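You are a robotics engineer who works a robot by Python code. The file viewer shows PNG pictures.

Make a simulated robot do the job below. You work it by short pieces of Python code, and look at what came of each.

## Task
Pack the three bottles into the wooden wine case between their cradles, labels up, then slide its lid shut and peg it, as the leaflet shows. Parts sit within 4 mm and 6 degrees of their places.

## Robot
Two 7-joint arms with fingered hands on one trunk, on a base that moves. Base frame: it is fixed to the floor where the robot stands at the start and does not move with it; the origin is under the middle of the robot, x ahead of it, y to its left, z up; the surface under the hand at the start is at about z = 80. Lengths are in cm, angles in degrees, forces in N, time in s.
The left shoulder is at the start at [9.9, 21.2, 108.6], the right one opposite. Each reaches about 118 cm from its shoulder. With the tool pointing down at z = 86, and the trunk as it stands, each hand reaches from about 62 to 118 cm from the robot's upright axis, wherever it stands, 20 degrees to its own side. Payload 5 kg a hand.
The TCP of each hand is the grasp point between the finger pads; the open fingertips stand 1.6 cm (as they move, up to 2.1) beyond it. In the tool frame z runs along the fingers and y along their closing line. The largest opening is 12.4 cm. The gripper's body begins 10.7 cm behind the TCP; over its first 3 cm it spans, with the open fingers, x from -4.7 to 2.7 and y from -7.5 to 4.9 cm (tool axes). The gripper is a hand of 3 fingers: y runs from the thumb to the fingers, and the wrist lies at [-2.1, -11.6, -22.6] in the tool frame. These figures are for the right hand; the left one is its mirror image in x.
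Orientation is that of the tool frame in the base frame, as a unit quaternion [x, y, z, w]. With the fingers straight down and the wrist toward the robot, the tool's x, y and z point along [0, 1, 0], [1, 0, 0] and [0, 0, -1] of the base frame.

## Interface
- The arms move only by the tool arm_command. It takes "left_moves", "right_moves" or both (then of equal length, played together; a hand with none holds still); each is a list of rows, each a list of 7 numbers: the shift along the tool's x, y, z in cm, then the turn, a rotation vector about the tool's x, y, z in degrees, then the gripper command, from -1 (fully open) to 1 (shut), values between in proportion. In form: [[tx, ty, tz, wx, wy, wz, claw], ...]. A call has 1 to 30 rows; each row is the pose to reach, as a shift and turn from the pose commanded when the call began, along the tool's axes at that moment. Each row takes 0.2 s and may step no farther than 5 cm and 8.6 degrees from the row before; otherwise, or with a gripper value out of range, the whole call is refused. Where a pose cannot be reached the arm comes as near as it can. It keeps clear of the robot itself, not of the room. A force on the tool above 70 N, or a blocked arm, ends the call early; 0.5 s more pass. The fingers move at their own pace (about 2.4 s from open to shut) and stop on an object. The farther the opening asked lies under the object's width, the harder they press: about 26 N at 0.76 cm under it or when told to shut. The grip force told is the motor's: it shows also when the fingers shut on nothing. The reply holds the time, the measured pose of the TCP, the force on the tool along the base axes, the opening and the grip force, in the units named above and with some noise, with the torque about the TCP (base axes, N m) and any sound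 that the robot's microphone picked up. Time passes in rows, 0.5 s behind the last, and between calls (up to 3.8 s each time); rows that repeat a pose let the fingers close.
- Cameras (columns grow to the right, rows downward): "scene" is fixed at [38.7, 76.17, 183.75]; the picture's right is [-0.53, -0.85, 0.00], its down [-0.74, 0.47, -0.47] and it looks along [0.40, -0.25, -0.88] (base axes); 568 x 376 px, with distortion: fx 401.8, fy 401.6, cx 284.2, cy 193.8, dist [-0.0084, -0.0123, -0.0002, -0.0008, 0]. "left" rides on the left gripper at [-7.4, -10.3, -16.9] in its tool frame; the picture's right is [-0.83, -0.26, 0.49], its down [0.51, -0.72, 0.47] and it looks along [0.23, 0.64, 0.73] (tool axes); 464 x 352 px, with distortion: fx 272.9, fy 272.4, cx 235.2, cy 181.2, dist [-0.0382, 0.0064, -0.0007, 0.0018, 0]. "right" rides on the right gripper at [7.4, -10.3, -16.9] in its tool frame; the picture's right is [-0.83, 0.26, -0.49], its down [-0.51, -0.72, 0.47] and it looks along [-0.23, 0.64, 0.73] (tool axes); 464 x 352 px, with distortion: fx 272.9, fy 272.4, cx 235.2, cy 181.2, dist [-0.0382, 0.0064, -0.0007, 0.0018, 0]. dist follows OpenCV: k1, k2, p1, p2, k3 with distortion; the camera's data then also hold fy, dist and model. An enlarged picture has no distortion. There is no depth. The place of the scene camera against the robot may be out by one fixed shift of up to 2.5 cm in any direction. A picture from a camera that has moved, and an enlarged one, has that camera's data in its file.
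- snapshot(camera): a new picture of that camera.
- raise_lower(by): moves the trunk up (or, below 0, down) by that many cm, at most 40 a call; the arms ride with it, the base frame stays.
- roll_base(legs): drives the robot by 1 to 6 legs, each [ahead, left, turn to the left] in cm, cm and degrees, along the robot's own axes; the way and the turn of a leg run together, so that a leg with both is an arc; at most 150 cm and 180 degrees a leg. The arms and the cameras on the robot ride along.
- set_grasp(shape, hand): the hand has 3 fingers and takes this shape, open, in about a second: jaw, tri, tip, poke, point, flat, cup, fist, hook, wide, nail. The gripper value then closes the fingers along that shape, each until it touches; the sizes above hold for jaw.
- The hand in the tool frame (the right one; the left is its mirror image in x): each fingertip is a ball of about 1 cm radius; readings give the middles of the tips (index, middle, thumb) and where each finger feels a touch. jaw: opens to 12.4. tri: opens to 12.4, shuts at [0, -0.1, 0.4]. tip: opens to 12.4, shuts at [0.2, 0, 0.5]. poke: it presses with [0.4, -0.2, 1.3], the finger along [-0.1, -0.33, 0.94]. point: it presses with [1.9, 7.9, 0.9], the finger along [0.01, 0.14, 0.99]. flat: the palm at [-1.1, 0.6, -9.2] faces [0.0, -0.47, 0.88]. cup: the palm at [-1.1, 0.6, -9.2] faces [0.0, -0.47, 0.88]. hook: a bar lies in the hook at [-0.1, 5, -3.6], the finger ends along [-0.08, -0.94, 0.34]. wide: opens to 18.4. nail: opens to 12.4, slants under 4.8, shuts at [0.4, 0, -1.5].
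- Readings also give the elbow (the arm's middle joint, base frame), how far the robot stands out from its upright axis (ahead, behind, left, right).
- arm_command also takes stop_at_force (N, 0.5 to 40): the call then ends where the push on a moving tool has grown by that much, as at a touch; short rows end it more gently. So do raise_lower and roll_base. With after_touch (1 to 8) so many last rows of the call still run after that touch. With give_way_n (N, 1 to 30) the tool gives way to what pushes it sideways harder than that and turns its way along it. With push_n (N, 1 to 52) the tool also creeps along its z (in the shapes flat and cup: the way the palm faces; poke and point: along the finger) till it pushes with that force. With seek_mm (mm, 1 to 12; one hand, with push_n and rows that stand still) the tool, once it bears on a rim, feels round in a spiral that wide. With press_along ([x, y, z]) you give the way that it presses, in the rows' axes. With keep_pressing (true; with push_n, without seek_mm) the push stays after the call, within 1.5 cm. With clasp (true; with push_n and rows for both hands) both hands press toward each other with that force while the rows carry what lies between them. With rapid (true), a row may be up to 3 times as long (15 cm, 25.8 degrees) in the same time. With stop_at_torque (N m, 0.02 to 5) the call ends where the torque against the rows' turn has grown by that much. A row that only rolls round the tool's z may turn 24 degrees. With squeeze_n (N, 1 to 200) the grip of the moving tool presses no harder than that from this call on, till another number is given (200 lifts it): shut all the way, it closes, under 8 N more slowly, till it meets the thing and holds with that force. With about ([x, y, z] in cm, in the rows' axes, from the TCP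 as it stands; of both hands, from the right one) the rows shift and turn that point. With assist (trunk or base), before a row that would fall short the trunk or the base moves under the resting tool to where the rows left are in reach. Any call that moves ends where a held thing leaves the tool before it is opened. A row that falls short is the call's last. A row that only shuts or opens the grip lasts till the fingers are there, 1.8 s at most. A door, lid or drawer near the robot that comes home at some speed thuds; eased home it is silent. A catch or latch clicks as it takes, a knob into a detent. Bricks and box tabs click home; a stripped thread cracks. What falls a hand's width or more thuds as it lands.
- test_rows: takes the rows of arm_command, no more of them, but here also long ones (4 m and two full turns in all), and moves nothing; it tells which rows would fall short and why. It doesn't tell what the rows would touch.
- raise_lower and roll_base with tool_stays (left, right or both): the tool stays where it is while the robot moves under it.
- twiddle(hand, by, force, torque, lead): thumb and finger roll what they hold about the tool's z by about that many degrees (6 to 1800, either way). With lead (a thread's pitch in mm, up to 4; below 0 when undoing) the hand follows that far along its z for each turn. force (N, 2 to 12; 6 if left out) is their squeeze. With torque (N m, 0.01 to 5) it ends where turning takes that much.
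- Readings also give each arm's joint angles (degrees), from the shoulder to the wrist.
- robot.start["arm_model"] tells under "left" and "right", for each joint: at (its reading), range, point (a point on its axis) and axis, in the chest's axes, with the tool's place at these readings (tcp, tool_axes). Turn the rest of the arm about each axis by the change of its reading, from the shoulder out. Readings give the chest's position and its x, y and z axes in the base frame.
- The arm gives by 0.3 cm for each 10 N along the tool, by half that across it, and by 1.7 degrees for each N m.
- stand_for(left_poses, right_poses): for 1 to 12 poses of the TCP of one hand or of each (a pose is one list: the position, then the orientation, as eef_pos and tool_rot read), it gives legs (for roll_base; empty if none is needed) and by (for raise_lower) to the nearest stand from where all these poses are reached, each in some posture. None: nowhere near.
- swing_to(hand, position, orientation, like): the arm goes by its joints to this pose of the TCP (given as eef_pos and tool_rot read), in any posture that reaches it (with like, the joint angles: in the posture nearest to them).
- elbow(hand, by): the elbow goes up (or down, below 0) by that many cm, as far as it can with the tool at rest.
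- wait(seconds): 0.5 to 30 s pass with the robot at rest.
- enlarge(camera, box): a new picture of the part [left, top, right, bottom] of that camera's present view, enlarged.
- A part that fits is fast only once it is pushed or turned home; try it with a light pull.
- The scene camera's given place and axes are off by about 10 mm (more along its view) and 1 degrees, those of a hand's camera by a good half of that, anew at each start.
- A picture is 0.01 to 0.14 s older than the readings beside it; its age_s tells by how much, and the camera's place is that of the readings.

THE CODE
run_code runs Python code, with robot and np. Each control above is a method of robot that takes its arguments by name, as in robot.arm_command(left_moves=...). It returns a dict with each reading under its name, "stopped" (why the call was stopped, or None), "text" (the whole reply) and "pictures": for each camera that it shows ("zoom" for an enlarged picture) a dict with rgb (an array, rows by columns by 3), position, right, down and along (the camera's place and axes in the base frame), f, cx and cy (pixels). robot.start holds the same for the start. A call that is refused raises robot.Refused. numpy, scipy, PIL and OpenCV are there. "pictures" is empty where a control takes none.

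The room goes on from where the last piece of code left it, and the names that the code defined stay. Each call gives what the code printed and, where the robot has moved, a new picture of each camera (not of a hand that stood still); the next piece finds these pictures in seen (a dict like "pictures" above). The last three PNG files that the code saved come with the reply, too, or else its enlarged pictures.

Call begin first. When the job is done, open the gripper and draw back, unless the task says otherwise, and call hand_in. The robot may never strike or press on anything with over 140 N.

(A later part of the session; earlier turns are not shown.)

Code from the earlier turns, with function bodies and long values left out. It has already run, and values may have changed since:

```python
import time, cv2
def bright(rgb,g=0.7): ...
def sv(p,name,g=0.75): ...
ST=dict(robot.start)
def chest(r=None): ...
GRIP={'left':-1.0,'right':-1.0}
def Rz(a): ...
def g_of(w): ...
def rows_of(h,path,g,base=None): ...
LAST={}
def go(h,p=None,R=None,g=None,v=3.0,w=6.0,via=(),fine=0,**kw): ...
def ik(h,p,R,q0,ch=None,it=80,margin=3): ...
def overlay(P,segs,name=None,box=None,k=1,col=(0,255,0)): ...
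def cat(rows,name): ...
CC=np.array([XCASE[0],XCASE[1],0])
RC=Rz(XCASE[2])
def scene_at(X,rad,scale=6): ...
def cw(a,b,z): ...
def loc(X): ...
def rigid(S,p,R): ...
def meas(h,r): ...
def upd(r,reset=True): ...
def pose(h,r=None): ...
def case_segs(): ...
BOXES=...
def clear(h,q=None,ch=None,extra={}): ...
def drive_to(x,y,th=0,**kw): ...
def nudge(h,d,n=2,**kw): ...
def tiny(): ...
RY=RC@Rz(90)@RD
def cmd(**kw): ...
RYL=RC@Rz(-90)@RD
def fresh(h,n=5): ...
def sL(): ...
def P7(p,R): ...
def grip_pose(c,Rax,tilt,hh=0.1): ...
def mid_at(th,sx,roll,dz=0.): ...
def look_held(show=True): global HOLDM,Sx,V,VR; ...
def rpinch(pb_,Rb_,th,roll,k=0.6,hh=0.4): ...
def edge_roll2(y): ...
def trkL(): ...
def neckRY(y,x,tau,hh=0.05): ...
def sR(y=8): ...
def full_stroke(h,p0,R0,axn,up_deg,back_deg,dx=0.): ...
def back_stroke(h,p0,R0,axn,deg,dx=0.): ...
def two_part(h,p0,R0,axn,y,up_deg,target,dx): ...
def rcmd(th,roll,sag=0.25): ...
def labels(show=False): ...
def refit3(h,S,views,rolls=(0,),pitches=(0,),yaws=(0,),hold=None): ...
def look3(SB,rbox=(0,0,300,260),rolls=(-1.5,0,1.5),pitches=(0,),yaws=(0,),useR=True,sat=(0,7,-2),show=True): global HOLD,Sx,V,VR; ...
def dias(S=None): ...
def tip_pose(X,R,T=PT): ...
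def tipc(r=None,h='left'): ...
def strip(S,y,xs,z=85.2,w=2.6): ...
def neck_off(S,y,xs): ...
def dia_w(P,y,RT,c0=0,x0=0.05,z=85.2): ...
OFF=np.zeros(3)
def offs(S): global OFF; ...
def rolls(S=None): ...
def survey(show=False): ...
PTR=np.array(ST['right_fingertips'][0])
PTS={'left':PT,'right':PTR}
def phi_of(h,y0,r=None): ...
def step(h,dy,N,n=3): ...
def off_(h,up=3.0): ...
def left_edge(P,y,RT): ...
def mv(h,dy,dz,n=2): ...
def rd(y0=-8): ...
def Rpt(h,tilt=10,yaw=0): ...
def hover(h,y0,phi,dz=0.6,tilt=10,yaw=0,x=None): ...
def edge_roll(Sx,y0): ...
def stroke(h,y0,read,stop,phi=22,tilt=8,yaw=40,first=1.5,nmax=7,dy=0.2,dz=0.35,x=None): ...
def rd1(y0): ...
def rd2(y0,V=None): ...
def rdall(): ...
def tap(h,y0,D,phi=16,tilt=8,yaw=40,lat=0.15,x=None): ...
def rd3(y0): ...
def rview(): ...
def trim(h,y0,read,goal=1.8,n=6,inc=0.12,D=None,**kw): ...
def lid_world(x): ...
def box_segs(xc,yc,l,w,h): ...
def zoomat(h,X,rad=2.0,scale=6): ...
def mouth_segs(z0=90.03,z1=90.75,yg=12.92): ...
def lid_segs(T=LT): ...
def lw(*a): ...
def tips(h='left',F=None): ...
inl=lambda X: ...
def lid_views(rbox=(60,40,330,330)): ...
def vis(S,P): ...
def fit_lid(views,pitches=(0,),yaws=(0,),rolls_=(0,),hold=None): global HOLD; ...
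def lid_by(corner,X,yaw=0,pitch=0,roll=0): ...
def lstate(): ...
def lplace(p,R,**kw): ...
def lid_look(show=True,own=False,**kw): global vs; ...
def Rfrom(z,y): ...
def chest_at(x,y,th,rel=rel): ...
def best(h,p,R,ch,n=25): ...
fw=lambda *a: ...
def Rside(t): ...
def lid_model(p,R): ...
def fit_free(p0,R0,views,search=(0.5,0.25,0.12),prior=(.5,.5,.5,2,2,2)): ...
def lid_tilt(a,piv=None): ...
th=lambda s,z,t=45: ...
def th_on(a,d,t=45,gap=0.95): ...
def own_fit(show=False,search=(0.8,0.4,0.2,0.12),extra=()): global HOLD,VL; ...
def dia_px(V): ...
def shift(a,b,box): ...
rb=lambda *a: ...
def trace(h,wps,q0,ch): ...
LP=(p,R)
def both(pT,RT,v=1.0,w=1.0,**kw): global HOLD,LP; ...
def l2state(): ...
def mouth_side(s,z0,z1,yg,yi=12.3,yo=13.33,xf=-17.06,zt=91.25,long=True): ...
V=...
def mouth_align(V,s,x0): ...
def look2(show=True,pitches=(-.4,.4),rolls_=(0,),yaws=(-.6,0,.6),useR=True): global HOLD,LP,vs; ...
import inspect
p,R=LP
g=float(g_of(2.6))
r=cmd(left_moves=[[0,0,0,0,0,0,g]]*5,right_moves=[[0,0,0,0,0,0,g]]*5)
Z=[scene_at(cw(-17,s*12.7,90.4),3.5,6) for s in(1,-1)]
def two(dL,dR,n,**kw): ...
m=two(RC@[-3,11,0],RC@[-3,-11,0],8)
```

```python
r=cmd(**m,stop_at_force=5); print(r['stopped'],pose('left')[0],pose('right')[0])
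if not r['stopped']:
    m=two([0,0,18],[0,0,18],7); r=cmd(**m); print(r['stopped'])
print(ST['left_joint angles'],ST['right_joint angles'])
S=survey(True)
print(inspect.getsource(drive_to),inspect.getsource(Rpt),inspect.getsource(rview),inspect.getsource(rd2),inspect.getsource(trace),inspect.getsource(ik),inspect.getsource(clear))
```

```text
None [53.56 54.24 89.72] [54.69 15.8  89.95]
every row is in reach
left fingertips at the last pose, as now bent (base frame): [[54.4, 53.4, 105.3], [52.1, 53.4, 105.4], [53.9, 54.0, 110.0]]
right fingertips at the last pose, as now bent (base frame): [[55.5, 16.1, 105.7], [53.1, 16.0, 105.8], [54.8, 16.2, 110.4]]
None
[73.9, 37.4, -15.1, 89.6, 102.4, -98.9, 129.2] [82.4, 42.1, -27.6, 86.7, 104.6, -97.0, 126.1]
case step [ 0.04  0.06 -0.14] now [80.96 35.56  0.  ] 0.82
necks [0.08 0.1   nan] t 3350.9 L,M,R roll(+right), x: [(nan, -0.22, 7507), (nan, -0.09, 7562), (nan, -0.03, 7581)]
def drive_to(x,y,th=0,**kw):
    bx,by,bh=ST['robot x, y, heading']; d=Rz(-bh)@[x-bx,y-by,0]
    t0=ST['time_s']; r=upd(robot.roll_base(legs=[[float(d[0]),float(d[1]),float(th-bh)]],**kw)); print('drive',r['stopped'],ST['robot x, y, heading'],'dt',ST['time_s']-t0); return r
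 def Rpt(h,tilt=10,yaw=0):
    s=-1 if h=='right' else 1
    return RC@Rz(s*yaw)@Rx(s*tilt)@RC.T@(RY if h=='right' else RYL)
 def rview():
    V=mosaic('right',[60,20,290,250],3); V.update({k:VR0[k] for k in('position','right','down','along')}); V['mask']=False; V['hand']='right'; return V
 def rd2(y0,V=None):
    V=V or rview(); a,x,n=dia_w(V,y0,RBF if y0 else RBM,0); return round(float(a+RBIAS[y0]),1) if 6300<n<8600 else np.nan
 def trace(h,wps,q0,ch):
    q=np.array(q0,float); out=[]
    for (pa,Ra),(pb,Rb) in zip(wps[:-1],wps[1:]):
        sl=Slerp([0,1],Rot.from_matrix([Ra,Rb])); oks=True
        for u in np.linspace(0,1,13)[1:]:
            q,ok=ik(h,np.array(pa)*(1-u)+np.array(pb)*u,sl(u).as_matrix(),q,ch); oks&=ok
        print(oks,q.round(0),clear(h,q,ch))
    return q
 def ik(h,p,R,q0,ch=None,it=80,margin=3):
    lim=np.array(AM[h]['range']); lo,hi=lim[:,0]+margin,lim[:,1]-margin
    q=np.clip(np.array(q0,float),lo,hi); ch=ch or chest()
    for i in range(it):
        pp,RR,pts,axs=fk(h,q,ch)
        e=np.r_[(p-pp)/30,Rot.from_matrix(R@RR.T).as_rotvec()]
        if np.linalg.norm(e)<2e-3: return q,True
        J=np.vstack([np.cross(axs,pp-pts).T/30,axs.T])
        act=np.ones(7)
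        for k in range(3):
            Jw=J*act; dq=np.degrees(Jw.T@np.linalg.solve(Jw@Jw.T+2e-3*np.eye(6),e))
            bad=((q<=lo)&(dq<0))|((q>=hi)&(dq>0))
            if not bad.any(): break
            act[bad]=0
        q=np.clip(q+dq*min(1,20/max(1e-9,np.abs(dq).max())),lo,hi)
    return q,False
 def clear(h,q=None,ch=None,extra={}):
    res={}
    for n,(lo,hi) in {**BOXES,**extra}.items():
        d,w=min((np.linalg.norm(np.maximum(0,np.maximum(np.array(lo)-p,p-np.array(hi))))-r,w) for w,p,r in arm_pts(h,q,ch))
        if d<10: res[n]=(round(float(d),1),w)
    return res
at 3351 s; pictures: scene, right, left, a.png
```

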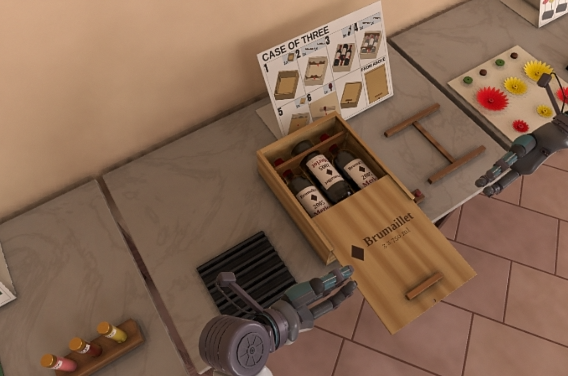

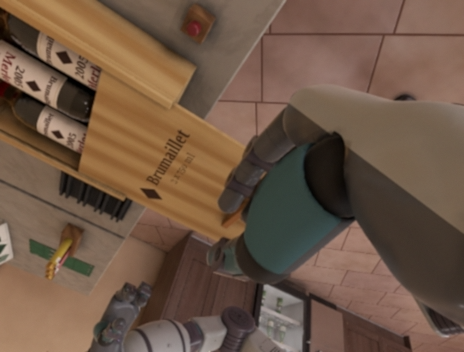

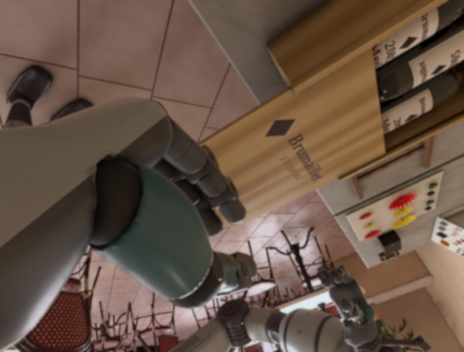

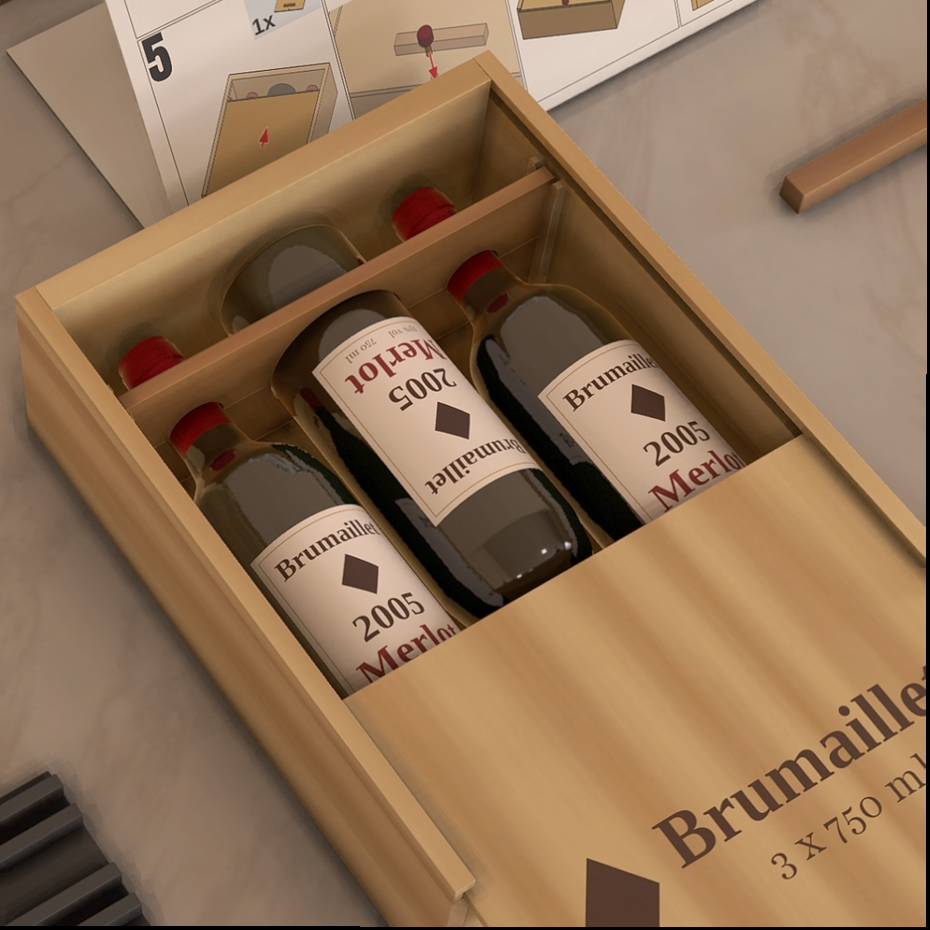

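```python
def offs(S):
    global OFF
    fl,fr=neck_off(S,8,np.arange(9.0,9.8,.04)),neck_off(S,-8,np.arange(9.0,9.8,.04))
    f=np.nanmean([fl,fr]); 
    if np.isfinite(f): OFF=np.array([f,f,f])
    return np.round([fl,fr],3)
S=survey()
print(case_segs().round(2))
sv(overlay(S,rigid(case_segs(),CC,RC)),'a.png') if False else cat([[overlay(S,list(rigid(case_segs(),CC,RC)))]],'a.png')
print(ST['stands out'],RY.round(2),RYL.round(2),PTS)
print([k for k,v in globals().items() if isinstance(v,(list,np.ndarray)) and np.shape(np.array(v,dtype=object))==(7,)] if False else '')
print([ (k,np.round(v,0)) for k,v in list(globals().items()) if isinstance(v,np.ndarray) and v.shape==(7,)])
```

```text
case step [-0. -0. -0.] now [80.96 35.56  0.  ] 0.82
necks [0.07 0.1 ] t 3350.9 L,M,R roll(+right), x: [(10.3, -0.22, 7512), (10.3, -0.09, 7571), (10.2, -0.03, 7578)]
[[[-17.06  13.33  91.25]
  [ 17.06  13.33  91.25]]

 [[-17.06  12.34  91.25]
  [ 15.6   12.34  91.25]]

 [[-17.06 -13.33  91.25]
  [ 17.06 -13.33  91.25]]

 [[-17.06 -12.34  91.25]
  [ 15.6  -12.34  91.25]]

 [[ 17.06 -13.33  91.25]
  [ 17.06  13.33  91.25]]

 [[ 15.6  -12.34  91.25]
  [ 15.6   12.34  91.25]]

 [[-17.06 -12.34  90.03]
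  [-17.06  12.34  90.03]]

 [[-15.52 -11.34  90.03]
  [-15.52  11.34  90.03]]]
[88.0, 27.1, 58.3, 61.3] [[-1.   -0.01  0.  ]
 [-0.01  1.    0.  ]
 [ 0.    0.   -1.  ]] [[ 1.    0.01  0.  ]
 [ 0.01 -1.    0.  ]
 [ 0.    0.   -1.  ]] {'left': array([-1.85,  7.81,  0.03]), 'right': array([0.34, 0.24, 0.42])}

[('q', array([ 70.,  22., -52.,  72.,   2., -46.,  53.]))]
at 3351 s; pictures: a.png
```

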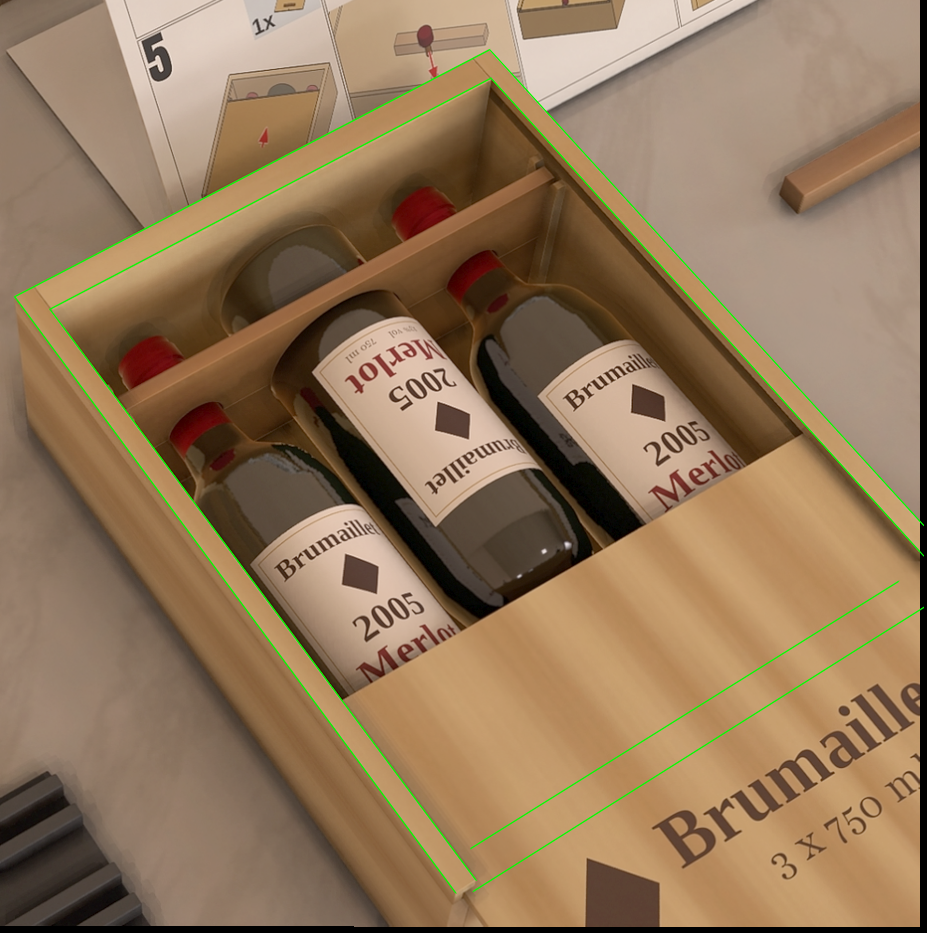

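```python
def offs(S):
    global OFF
    fl,fr=neck_off(S,8,np.arange(9.0,9.8,.04)),neck_off(S,-8,np.arange(9.0,9.8,.04))
    f=np.nanmean([fl,fr])-0.08
    if np.isfinite(f): OFF=np.array([f,f,f])
    return np.round([fl,fr],3)
_cs=case_segs()[:6].copy()
def case_segs(): return _cs
BOXES['lid']=((40.5,22,89.3),(64,48.5,92))
ch=chest()
qR=trace('right',[pose('right'),(np.array([55,8,112.]),Rpt('right',8,40))],ST['right_joint angles'],ch)
qL=trace('left',[pose('left'),(np.array([55,62,112.]),Rpt('left',8,40))],ST['left_joint angles'],ch)
PTS['right']=PTR; print(PTR)
for bx,by in((10,24),(5,30),(0,35),(8,35)):
    ch2=(ch[0]+[bx+23.03,by-35.13,0],ch[1]); d=np.array([bx+23.03,by-35.13,0]); print('--',bx,by)
    for h,q0,p0 in(('right',qR,[55,8,112.]),('left',qL,[55,62,112.])):
        R=Rpt(h,8,40); sg=1 if h=='right' else -1
        trace(h,[(np.array(p0)+d,R)]+[tip_pose(cw(3.5 if y else -3.7,y+sg*1.1,88),R,PTS[h]) for y in(8,0,-8)],q0,ch2)
```

```text
True [ 99.  43. -37.  91.  80. -99. -13.] {}
True [  98.   42.  -35.   92.   78. -100.  -12.] {}
[1.81 7.79 0.03]
-- 10 24
True [ 88.  15. -58.  98.  52. -86.  15.] {'table': (9.2, 'elbow'), 'case': (8.5, 'fore'), 'lid': (9.7, 'fore')}
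True [ 83.  26. -55. 114.  54. -88.  19.] {'table': (7.9, 'elbow')}
True [ 84.  31. -52. 106.  60. -84.   7.] {}
True [ 72.  50. -35. 107.  71. -82. -10.] {}
True [ 70.  49. -37. 120.  66. -84.   2.] {}
True [ 78.  36. -43. 109.  61. -86.   3.] {'case': (7.7, 'fore'), 'rack': (6.8, 'elbow'), 'lid': (7.4, 'fore')}
-- 5 30
True [ 88.  19. -55.  94.  55. -84.   7.] {'case': (8.5, 'fore'), 'lid': (9.0, 'fore')}
True [ 83.  30. -52. 109.  58. -86.  10.] {}
True [ 84.  34. -49.  99.  63. -83.  -2.] {}
True [ 78.  42. -39. 100.  67. -84.  -9.] {}
True [ 76.  40. -42. 112.  62. -86.   3.] {'rack': (9.9, 'elbow')}
True [ 83.  28. -47.  99.  58. -86.   2.] {'case': (7.8, 'fore'), 'rack': (7.3, 'elbow'), 'lid': (7.5, 'fore')}
-- 0 35
True [ 89.  21. -52.  87.  58. -82.  -0.] {'case': (8.7, 'fore'), 'lid': (8.5, 'fore')}
True [ 83.  32. -49. 102.  61. -84.   2.] {}
True [ 86.  34. -47.  90.  66. -82. -10.] {}
True [ 83.  34. -43.  92.  64. -83. -10.] {}
True [ 81.  32. -45. 104.  59. -86.   2.] {}
True [ 87.  21. -49.  88.  56. -84.  -0.] {'case': (8.2, 'fore'), 'rack': (8.8, 'elbow'), 'lid': (7.9, 'fore')}
-- 8 35
True [ 85.  25. -53. 101.  57. -85.   8.] {'table': (9.7, 'elbow'), 'case': (8.3, 'fore'), 'lid': (8.8, 'fore')}
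True [ 79.  36. -49. 115.  60. -86.  10.] {}
True [ 81.  40. -46. 104.  66. -83.  -3.] {}
True [ 78.  40. -41. 106.  64. -85.  -2.] {'rack': (8.8, 'elbow')}
True [ 76.  36. -45. 116.  59. -88.  10.] {'rack': (7.9, 'elbow')}
True [ 82.  25. -49. 102.  55. -87.   8.] {'table': (8.5, 'elbow'), 'case': (7.8, 'fore'), 'rack': (5.5, 'elbow'), 'lid': (8.1, 'fore')}
at 3351 s; pictures: none, as the robot has not moved
```

```python
ch=chest()
trace('right',[pose('right'),(np.array([55,8,114.]),Rpt('right',8,40)),(np.array([43,8,114.]),Rpt('right',8,40))],ST['right_joint angles'],ch)
trace('left',[pose('left'),(np.array([52,66,114.]),Rpt('left',8,40)),(np.array([38,76,114.]),Rpt('left',8,40))],ST['left_joint angles'],ch)
r=go('right',[55,8,114],Rpt('right',8,40)); print(r['stopped'])
r=go('right',[43,8,114]); print(r['stopped'])
r=go('left',[52,66,114],Rpt('left',8,40)); print(r['stopped'])
r=go('left',[38,76,114]); print(r['stopped'])
for h in('left','right'):
    upd(robot.set_grasp(shape='point',hand=h)); GRIP[h]=-1
print(ST['left_joint angles'],ST['right_joint angles'],ST['left_fingertips'],ST['right_fingertips'])
```

```text
True [ 101.   42.  -37.   90.   80. -101.  -13.] {}
True [  94.   51.  -31.  110.   87. -101.   -2.] {}
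True [  97.   47.  -33.   94.   82. -102.  -12.] {}
True [ 83.  68. -20. 110.  96. -99. -13.] {}
None
None
None
None
[94.8, 74.9, -38.3, 109.6, 101.1, -90.0, -14.6] [101.9, 57.4, -44.0, 109.7, 92.3, -93.2, -2.2] [[-1.95, 7.76, -0.04], [1.36, -0.87, -6.95], [-2.37, 3.84, -3.34]] [[1.82, 7.95, -0.11], [-1.35, -1.06, -6.27], [2.51, 3.98, -3.28]]
at 3370 s; pictures: scene, right, left
```

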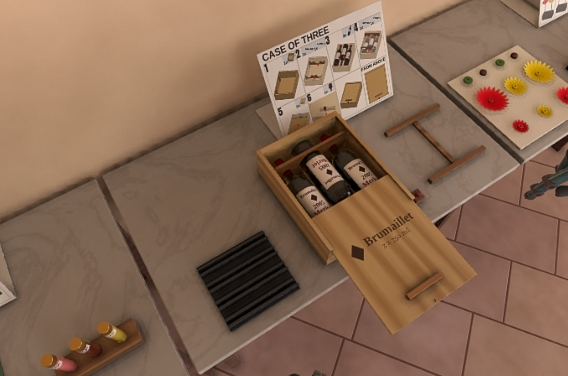

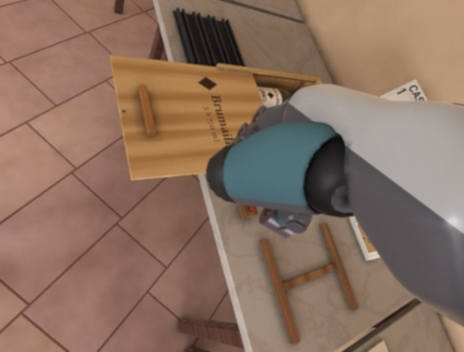

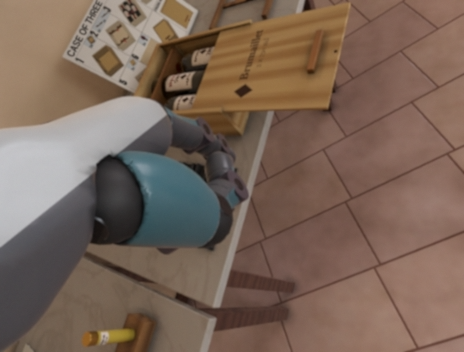

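```python
print(ST['left_elbow'],ST['right_elbow'])
ch=chest(); ch2=(ch[0]+[25,-2,0],ch[1]); print(clear('left',None,ch2),clear('right',None,ch2))
drive_to(2,33,-0.3)
fresh('left',1);fresh('right',1); print(pose('left')[0],pose('right')[0])
S=survey(True)
```

```text
[-0.41, 101.62, 116.8] [11.9, -25.48, 114.45]
{} {}
drive None [1.38, 32.86, -0.1] dt 2.5
[ 62.21  74.08 114.04] [ 67.46   6.3  114.2 ]
case step [0.   0.   0.01] now [80.96 35.56  0.  ] 0.82
necks [0.07 0.09] t 3373.8 L,M,R roll(+right), x: [(8.9, -0.22, 7500), (9.0, -0.09, 7561), (9.0, -0.03, 7608)]
at 3374 s; pictures: scene, right, left, a.png
```

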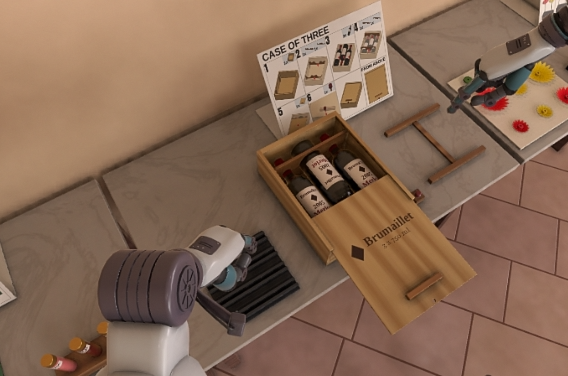

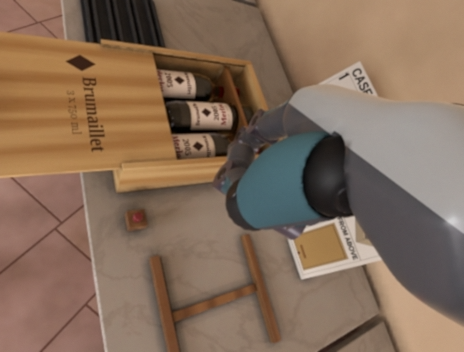

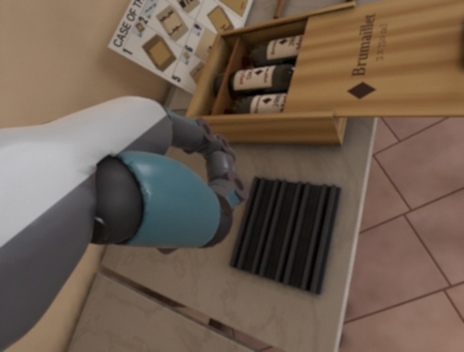

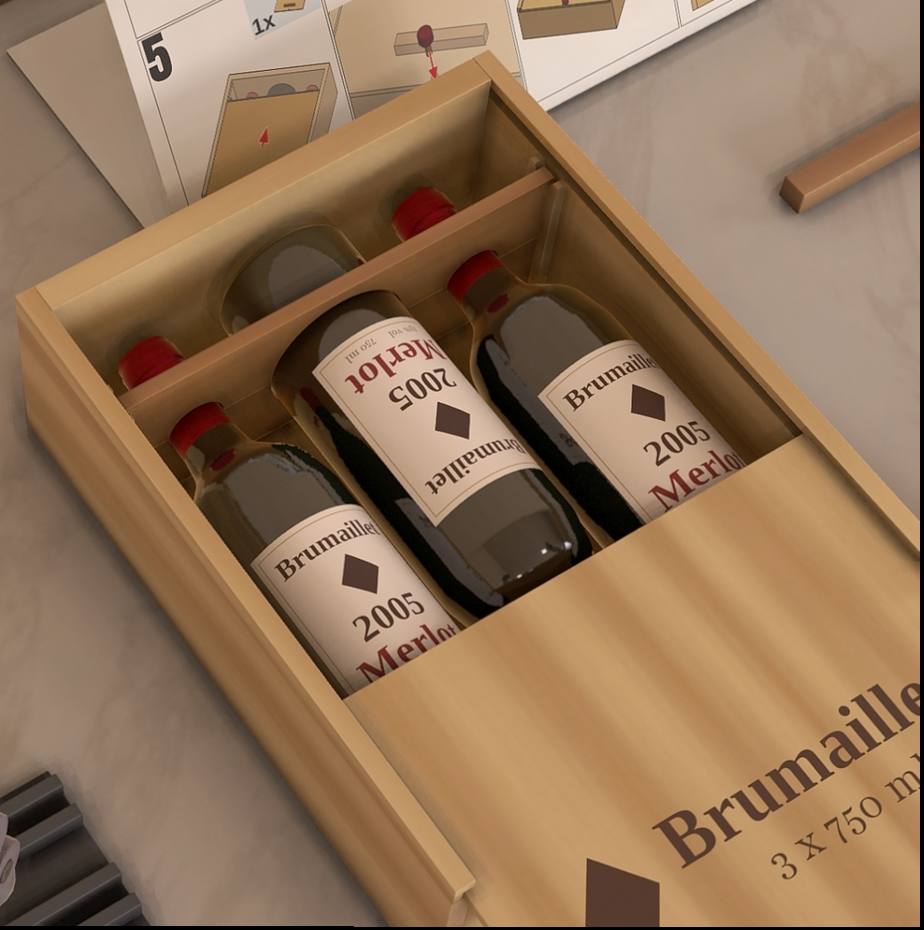

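```python
R=Rpt('right',8,5)
trace('right',[pose('right'),tip_pose(cw(-3.5,1.1,100),R,PTR),tip_pose(cw(-3.5,1.1,88),R,PTR)],ST['right_joint angles'],chest())
r=go('right',*tip_pose(cw(-3.5,1.1,99),R,PTR)); print(r['stopped'])
hover('right',0,16,dz=0.8,tilt=8,yaw=5,x=-3.5)
print(ST['right_force'],tipc('right') if False else '',[rd1(y) for y in(8,0,-8)])
sv(scene_at(cw(-3,0,91),14,6),'a.png')
```

```text
True [101.  29. -56.  87.  88. -89. -33.] {}
True [ 93.  29. -58.  87.  83. -82. -37.] {}
None
[0.2, 0.3, -1.2]  [9.0, 8.9, -2.2]
at 3379 s; pictures: scene, right, a.png
```

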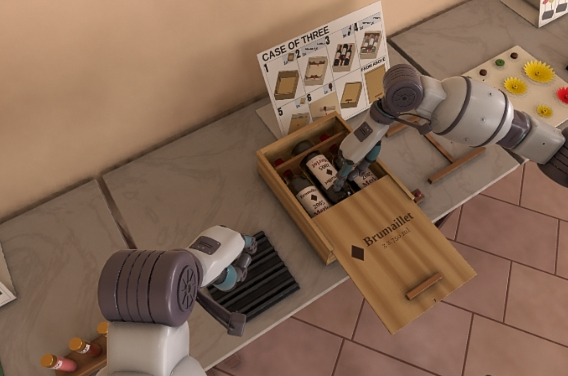

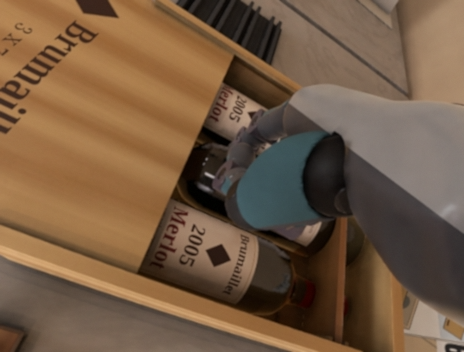

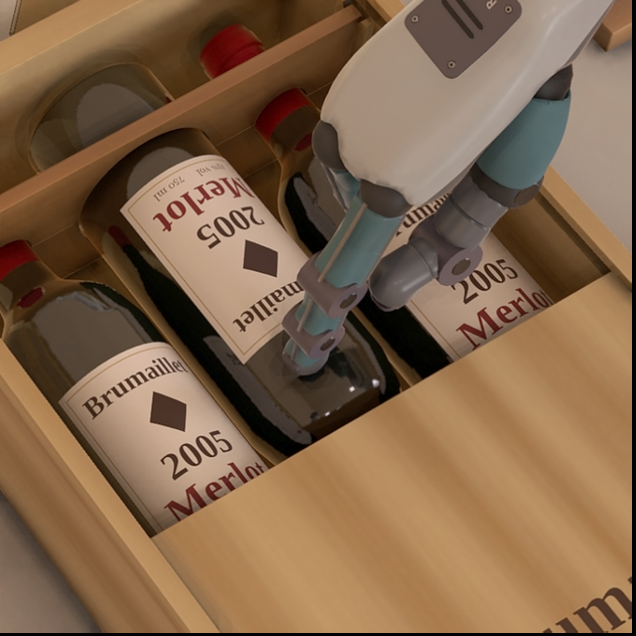

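```python
a=trim('right',0,lambda:rd1(0),goal=2.5,n=4,D=1.8,yaw=5,x=-3.5)
print([rd1(y) for y in(8,0)])
sv(scene_at(cw(-3,0,91),14,6),'a.png')
```

```text
3382.6 D 1.8 roll 8.9 -> 8.6 [nan, nan, 1.3]
3387.4 D 1.98 roll 8.6 -> 8.6 [nan, nan, 1.3]
3392.0 D 2.16 roll 8.6 -> 8.5 [nan, nan, 1.3]
3397.4 D 2.34 roll 8.5 -> 8.5 [nan, nan, 1.3]
[9.0, 8.5]
at 3397 s; pictures: scene, right, a.png
```

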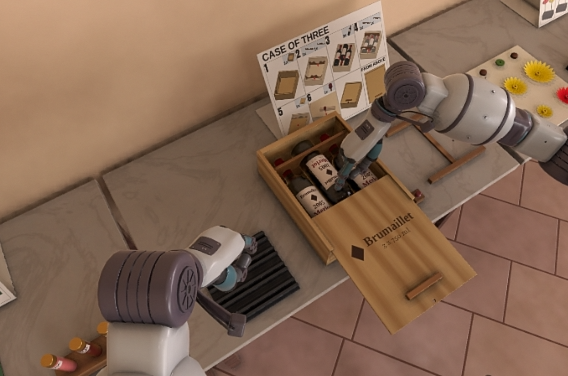

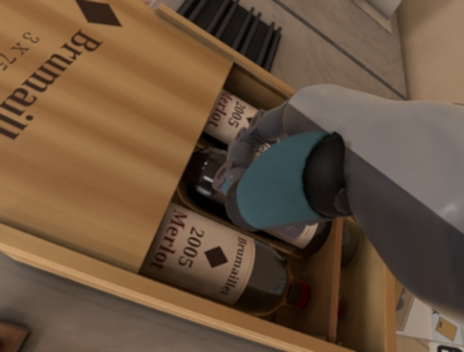

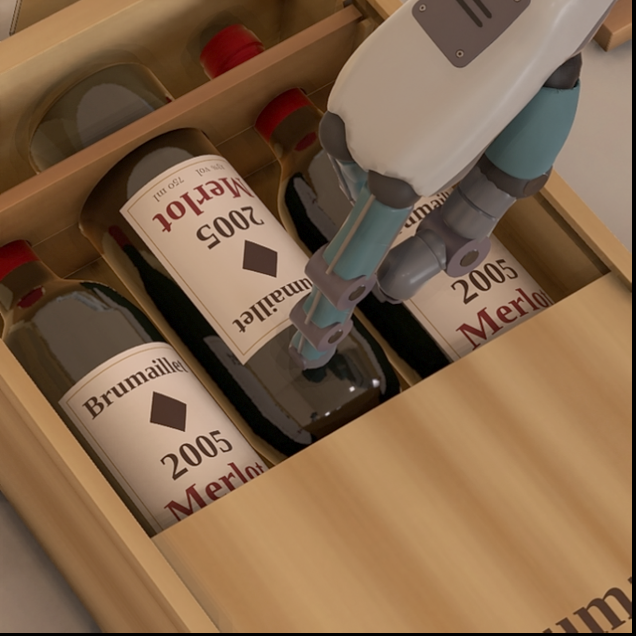

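```python
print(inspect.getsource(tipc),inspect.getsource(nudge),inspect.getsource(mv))
def st(h='right'):
    r=LAST['r']; p,R=meas(h,r); t=np.array(r[h+'_fingertips'][0])
    return f"tip={loc(p+R@t).round(2)} nom={loc(p+R@PTS[h]).round(2)} tipT={t} F={r.get(h+'_mean force',r[h+'_force'])} touch={[ (k,v) for k,v in r.items() if 'touch' in k]}"
hover('right',0,16,dz=0.5,tilt=8,yaw=5,x=-3.5); fresh('right',2); print(st())
R=Rpt('right',8,5)
for d in(0.5,0.4,0.4,0.4):
    p,R=pose('right'); r=cmd(right_moves=[list(map(float,R.T@[0,0,-d]))+[0,0,0,-1]]*2); print(r['stopped'],st(),rd1(0))
    if abs(r['right_force'][2])>22: break
Z=scene_at(cw(-3,0,91),10,6)
p,R=pose('right'); r=cmd(right_moves=[list(map(float,R.T@[0,0,z]))+[0,0,0,-1] for z in(1.5,3)]); print(st(),rd1(0))
sv(Z,'a.png')
```

```text
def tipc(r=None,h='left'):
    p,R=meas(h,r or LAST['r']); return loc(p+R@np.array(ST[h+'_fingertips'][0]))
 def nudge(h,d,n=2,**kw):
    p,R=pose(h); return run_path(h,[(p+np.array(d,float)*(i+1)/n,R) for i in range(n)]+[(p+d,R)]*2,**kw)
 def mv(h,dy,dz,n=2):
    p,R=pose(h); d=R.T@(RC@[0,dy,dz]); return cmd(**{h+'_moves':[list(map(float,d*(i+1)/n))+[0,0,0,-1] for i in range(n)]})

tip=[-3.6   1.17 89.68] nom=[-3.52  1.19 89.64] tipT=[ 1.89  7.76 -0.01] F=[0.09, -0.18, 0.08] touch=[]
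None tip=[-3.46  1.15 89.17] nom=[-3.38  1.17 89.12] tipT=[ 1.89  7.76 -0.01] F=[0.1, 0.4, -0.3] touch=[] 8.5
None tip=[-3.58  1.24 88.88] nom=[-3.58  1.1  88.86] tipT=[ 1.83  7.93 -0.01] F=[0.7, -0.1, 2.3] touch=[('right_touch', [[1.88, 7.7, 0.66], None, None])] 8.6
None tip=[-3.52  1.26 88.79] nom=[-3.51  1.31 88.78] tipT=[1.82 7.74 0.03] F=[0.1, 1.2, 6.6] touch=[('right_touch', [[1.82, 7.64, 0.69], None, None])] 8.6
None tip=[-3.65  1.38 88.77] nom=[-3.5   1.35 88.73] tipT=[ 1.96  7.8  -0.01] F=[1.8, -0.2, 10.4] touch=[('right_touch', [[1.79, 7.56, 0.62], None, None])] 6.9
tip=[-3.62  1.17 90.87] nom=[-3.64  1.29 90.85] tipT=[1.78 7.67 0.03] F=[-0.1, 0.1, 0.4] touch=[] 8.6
at 3403 s; pictures: scene, right, a.png
```

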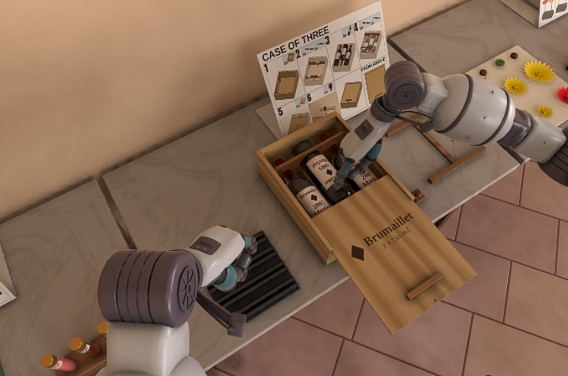

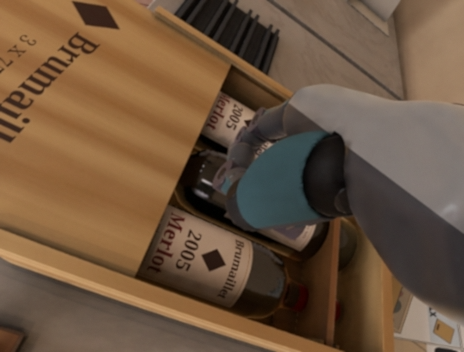

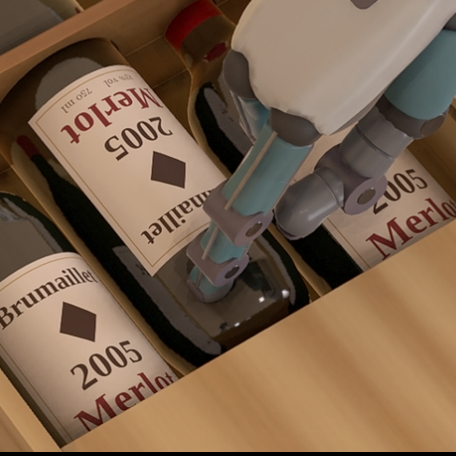

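```python
def stp(h,dy,dz,n=1):
    p,R=pose(h); d=R.T@(RC@[0,dy,dz]); r=cmd(**{h+'_moves':[list(map(float,d*(i+1)/n))+[0,0,0,-1] for i in range(n)]}); assert not r['stopped'],r['stopped']; return r
def st(h='right'):
    r=LAST['r']; p,R=meas(h,r); t=np.array(r[h+'_fingertips'][0])
    return f"t={r['time_s']} tip={loc(p+R@t).round(2)} F={r.get(h+'_mean force',r[h+'_force'])} touch={[t is not None for t in r.get(h+'_touch',[])]}"
hover('right',0,20,dz=0.5,tilt=8,yaw=5,x=-3.5); fresh('right',2); print(st())
stp('right',0,-1.2,2); print(st(),rd1(0))
stp('right',0,-0.6); print(st(),rd1(0))
for i in range(5):
    a=rd1(0)
    if a<0.5: break
    stp('right',0.12,0); print(st(),rd1(0))
for i in range(4):
    stp('right',0.06,0.4); print(st(),rd1(0))
stp('right',0,2,2); print(st(),rd1(0),rd1(8))
sv(scene_at(cw(-3,0,91),10,6),'a.png')
```

```text
t=3405.3 tip=[-3.64  1.39 89.44] F=[-0.42, -0.33, -0.35] touch=[]
t=3406.2 tip=[-3.43  1.5  88.74] F=[0.6, -0.9, 5.4] touch=[True, False, False] 6.2
t=3406.9 tip=[-3.49  1.61 88.73] F=[1.0, -0.8, 11.4] touch=[True, False, False] 4.9
t=3407.7 tip=[-3.41  1.49 88.74] F=[0.1, 0.5, 11.9] touch=[True, False, False] 4.8
t=3408.1 tip=[-3.48  1.63 88.71] F=[0.0, -1.6, 12.6] touch=[True, False, False] 4.6
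t=3408.5 tip=[-3.44  1.74 88.62] F=[0.7, -1.5, 13.7] touch=[True, False, False] 4.6
t=3409.2 tip=[-3.39  1.9  88.5 ] F=[0.1, -2.1, 12.9] touch=[True, False, False] 4.2
t=3410.0 tip=[-3.33  2.17 88.4 ] F=[-0.8, -0.5, 8.5] touch=[True, False, False] 4.1
t=3410.6 tip=[-3.45  2.02 88.48] F=[-0.9, 1.3, 4.6] touch=[True, False, False] 5.8
t=3411.2 tip=[-3.33  1.97 88.64] F=[-1.6, 1.0, 2.6] touch=[True, False, False] 8.2
t=3411.9 tip=[-3.23  1.89 88.82] F=[0.9, 1.2, 0.1] touch=[True, False, False] 8.2
t=3412.6 tip=[-3.42  2.14 89.3 ] F=[0.2, 0.0, -0.7] touch=[] 8.1
t=3413.5 tip=[-3.38  2.26 91.33] F=[-0.2, -0.1, -0.2] touch=[] 13.3 9.0
at 3413 s; pictures: scene, right, a.png
```

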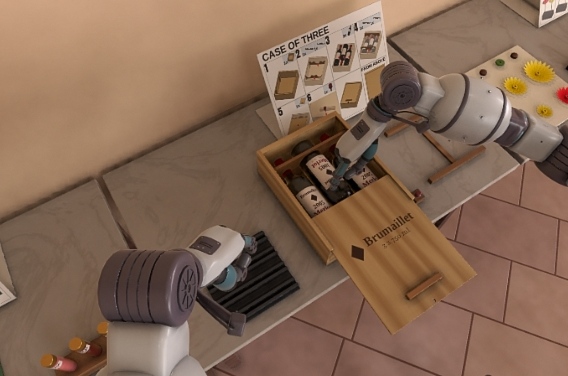

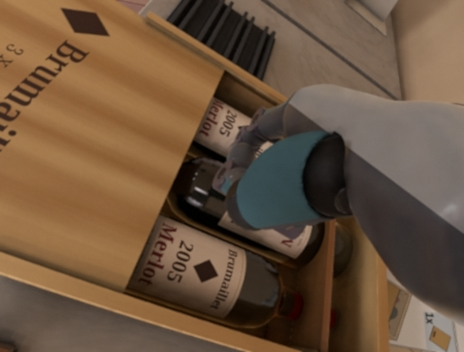

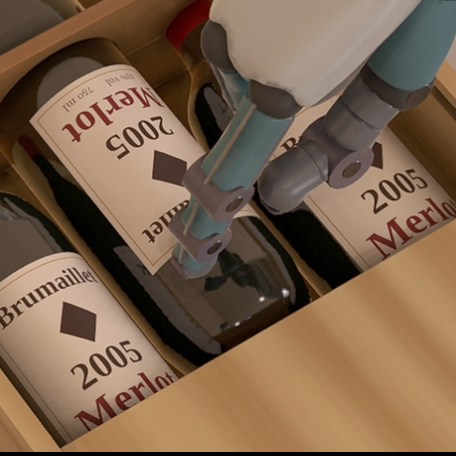

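```python
def turn(h,y0,read,target=-1.0,phi=20,yaw=5,x=None,Fmax=28,dz=0.3,dy=0.02,verbose=True):
    sg=1 if h=='right' else -1
    hover(h,y0,phi,dz=0.5,tilt=8,yaw=yaw,x=x); fresh(h,1); hover(h,y0,phi,dz=0.5,tilt=8,yaw=yaw,x=x)
    tot=1.3; r=stp(h,0,-1.3,2); a=read(); print(st(h),a)
    for i in range(12):
        F=np.array(r[h+'_force'])
        if not sg*a>target or F[2]>Fmax: break
        r=stp(h,sg*dy,-dz); tot+=dz; a=read()
        if verbose: print(st(h),a)
    p,R=pose(h); r=cmd(**{h+'_moves':[list(map(float,R.T@(RC@[0,-sg*q,z])))+[0,0,0,-1] for q,z in((0,tot),(0.6,tot+1.0))]})
    a=read(); print('released',st(h),a); return a
turn('right',0,lambda:rd1(0),x=-3.8)
print(rd1(8))
sv(scene_at(cw(-3,0,91),10,6),'a.png')
```

```text
t=3416.0 tip=[-3.86  1.45 88.72] F=[-0.1, -0.1, 7.4] touch=[True, False, False] 5.4
t=3416.8 tip=[-3.92  1.59 88.72] F=[0.1, -0.3, 11.7] touch=[True, False, False] 4.5
t=3417.4 tip=[-3.93  1.59 88.61] F=[0.0, 0.1, 15.6] touch=[True, False, False] 4.4
t=3417.8 tip=[-3.99  1.68 88.54] F=[0.3, -0.7, 17.9] touch=[True, False, False] 4.3
t=3418.5 tip=[-3.97  1.65 88.54] F=[0.4, -2.6, 21.3] touch=[True, False, False] 4.2
t=3419.2 tip=[-3.95  2.29 88.16] F=[-1.2, 1.7, 17.3] touch=[True, False, False] -10.2
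released t=3420.2 tip=[-3.78  0.48 90.32] F=[-0.7, 0.6, 0.2] touch=[] -9.0
9.1
at 3420 s; pictures: scene, right, a.png
```

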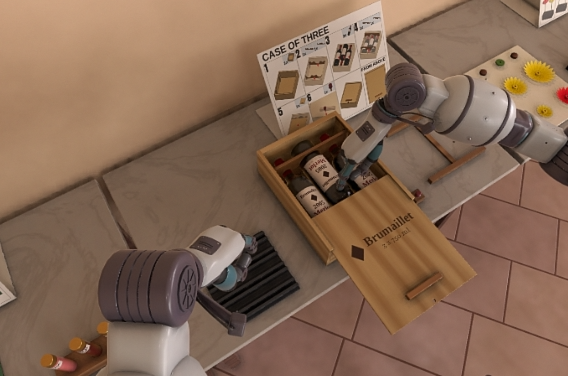

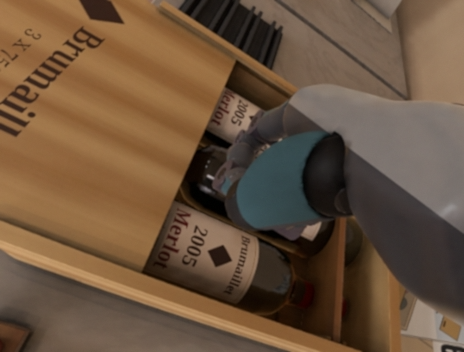

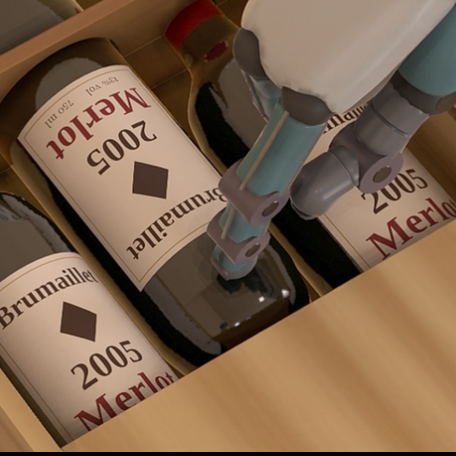

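```python
rd3.all=''
R=Rpt('right',8,40)
hover('right',8,16,dz=0.5,tilt=8,yaw=40); print(st(),[rd1(y) for y in(8,0,-8)])
a=trim('right',8,lambda:rd1(8),goal=2.5,n=5,D=2.0)
sv(scene_at(cw(0,3,91),14,6),'a.png')
```

```text
t=3423.7 tip=[ 3.45  9.13 89.63] F=[0.4, 0.0, 0.2] touch=[] [9.1, -3.9, 9.0]
3427.8 D 2.0 roll 9.1 -> 8.0 
3432.7 D 1.6 roll 8.0 -> 8.0 
3437.7 D 1.78 roll 8.0 -> 7.9 
3442.3 D 1.96 roll 7.9 -> 7.9 
3446.3 D 2.14 roll 7.9 -> 7.8
at 3446 s; pictures: scene, right, a.png
```

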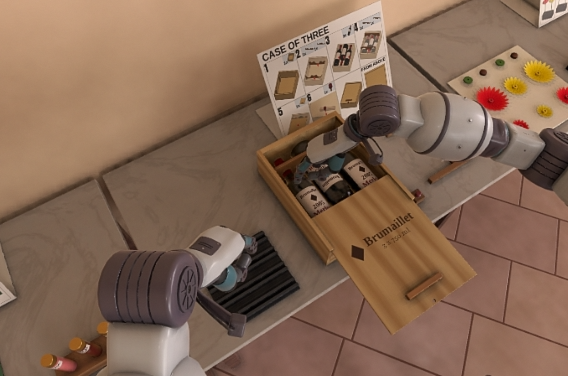

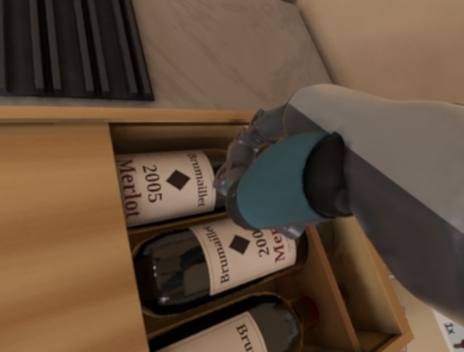

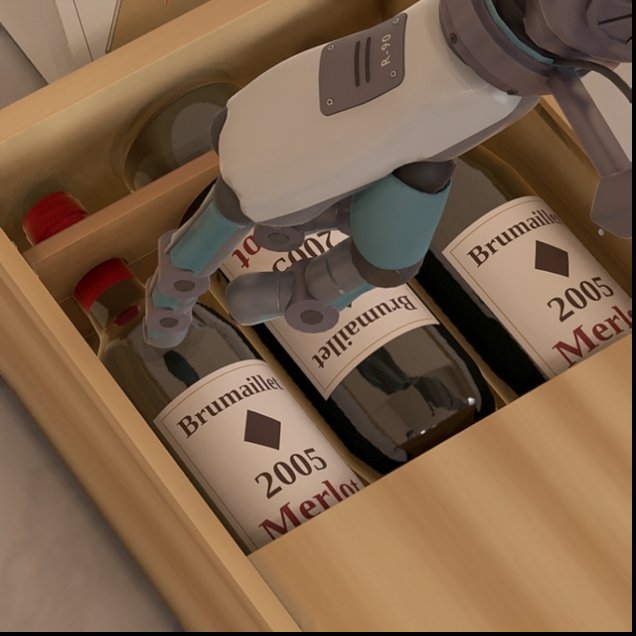

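```python
def taps(h,y0,read,Ds,goal=2.5,minmove=1.5,**kw):
    sg=1 if h=='right' else -1; a0=read()
    for D in Ds:
        tap(h,y0,D,lat=0.15 if D>1.5 else 0.1,**kw); a=read(); print(ST['time_s'],'D',round(D,2),'roll',a0,'->',a,rd3.all)
        if not sg*a>goal or abs(a-a0)>minmove: break
        a0=a
    return a
taps('right',8,lambda:rd1(8),[2.25,2.35,2.45,2.55,2.65]); tiny()
```

```text
3451.2 D 2.25 roll 7.8 -> 7.6 
3455.5 D 2.35 roll 7.6 -> 7.4 
3459.8 D 2.45 roll 7.4 -> 2.5
at 3460 s; pictures: scene, right, a.png
```

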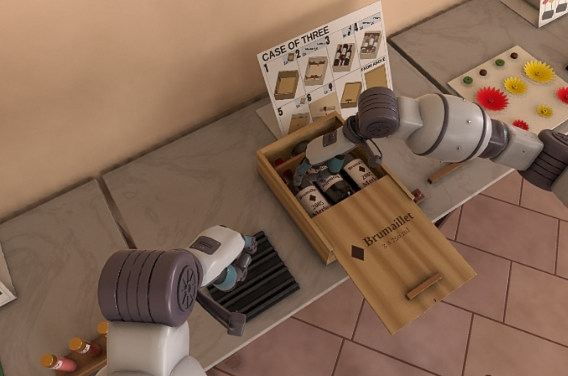

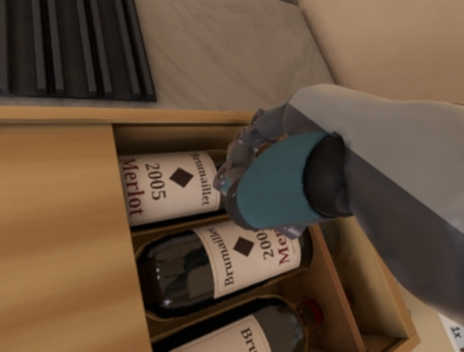

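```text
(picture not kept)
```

```python
hover('right',-8,16,dz=0.5,tilt=10,yaw=40); print(st(),[rd1(y) for y in(8,0,-8)])
r=stp('right',0,-1.2,2); print(st()); r=stp('right',0,-0.5); print(st()); Z=scene_at(cw(0,-9,91),10,6); V=LAST['right']
r=stp('right',0,2.5,2)
print([rd1(y) for y in(8,0,-8)])
cat([[Z['rgb'],cv2.resize(V['rgb'],None,fx=2,fy=2)]],'a.png')
```

```text
t=3462.6 tip=[ 3.44 -6.88 89.59] F=[0.1, 0.1, 0.3] touch=[] [2.5, -9.9, 9.0]
t=3463.5 tip=[ 3.44 -6.68 89.01] F=[-0.3, -1.0, 8.6] touch=[True, False, False]
t=3464.8 tip=[ 3.58 -6.66 89.2 ] F=[-1.0, 1.0, 12.9] touch=[True, False, False]
Traceback (most recent call last):
  File "code347", line 2, in <module>
    r=stp('right',0,-1.2,2); print(st()); r=stp('right',0,-0.5); print(st()); Z=scene_at(cw(0,-9,91),10,6); V=LAST['right']
                                                                                                              ~~~~^^^^^^^^^
KeyError: 'right'
at 3466 s; pictures: scene, right, 8702_zoom.png, 8709_zoom.png, 8710_zoom.png
```

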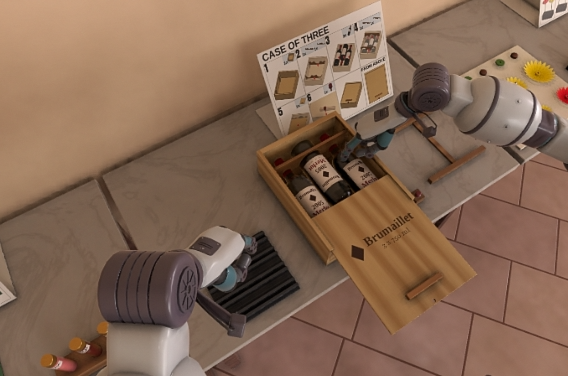

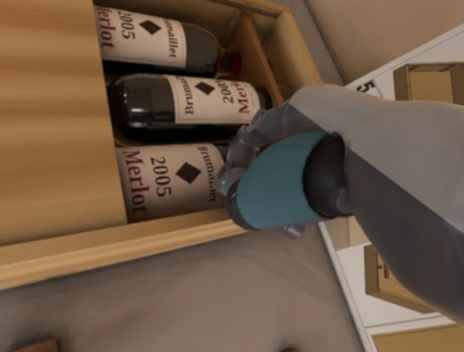

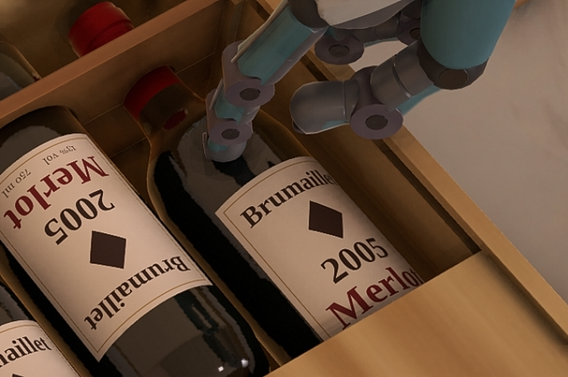

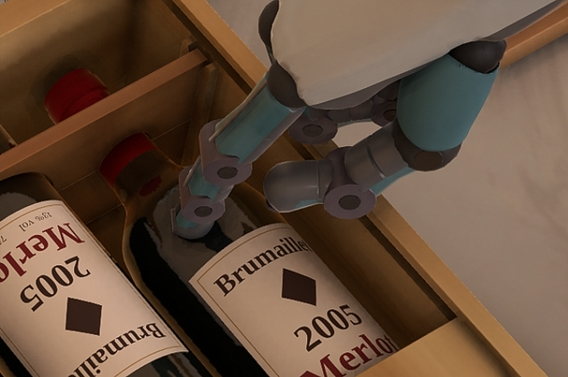

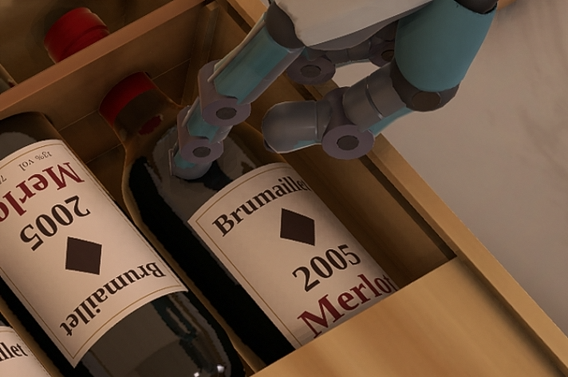

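```python
r=stp('right',0,2.6,2); print(st(),ST['chest position'],[rd1(y) for y in(8,0,-8)])
taps('right',-8,lambda:rd1(-8),[2.0,2.15,2.25,2.35,2.45,2.55],tilt=10); print([rd1(y) for y in(8,0,-8)]); tiny()
```

```text
t=3466.5 tip=[ 3.3  -7.06 90.6 ] F=[0.3, 0.4, 0.1] touch=[] [7.36, 32.88, 121.36] [3.7, -9.9, 8.3]
3471.2 D 2.0 roll 8.3 -> 2.9 
[4.9, -10.0, 2.9]
at 3471 s; pictures: scene, right, a.png
```

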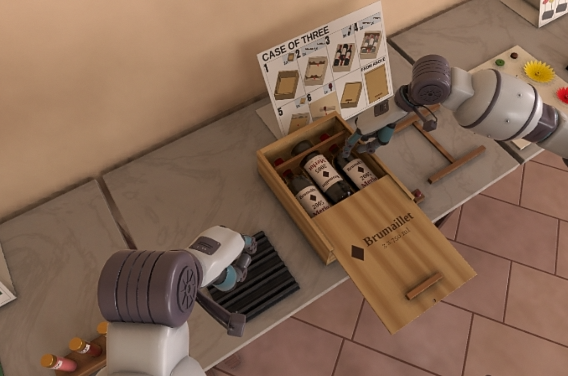

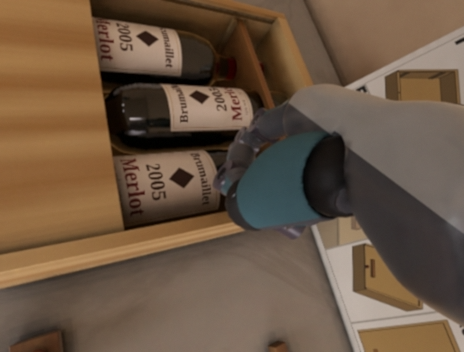

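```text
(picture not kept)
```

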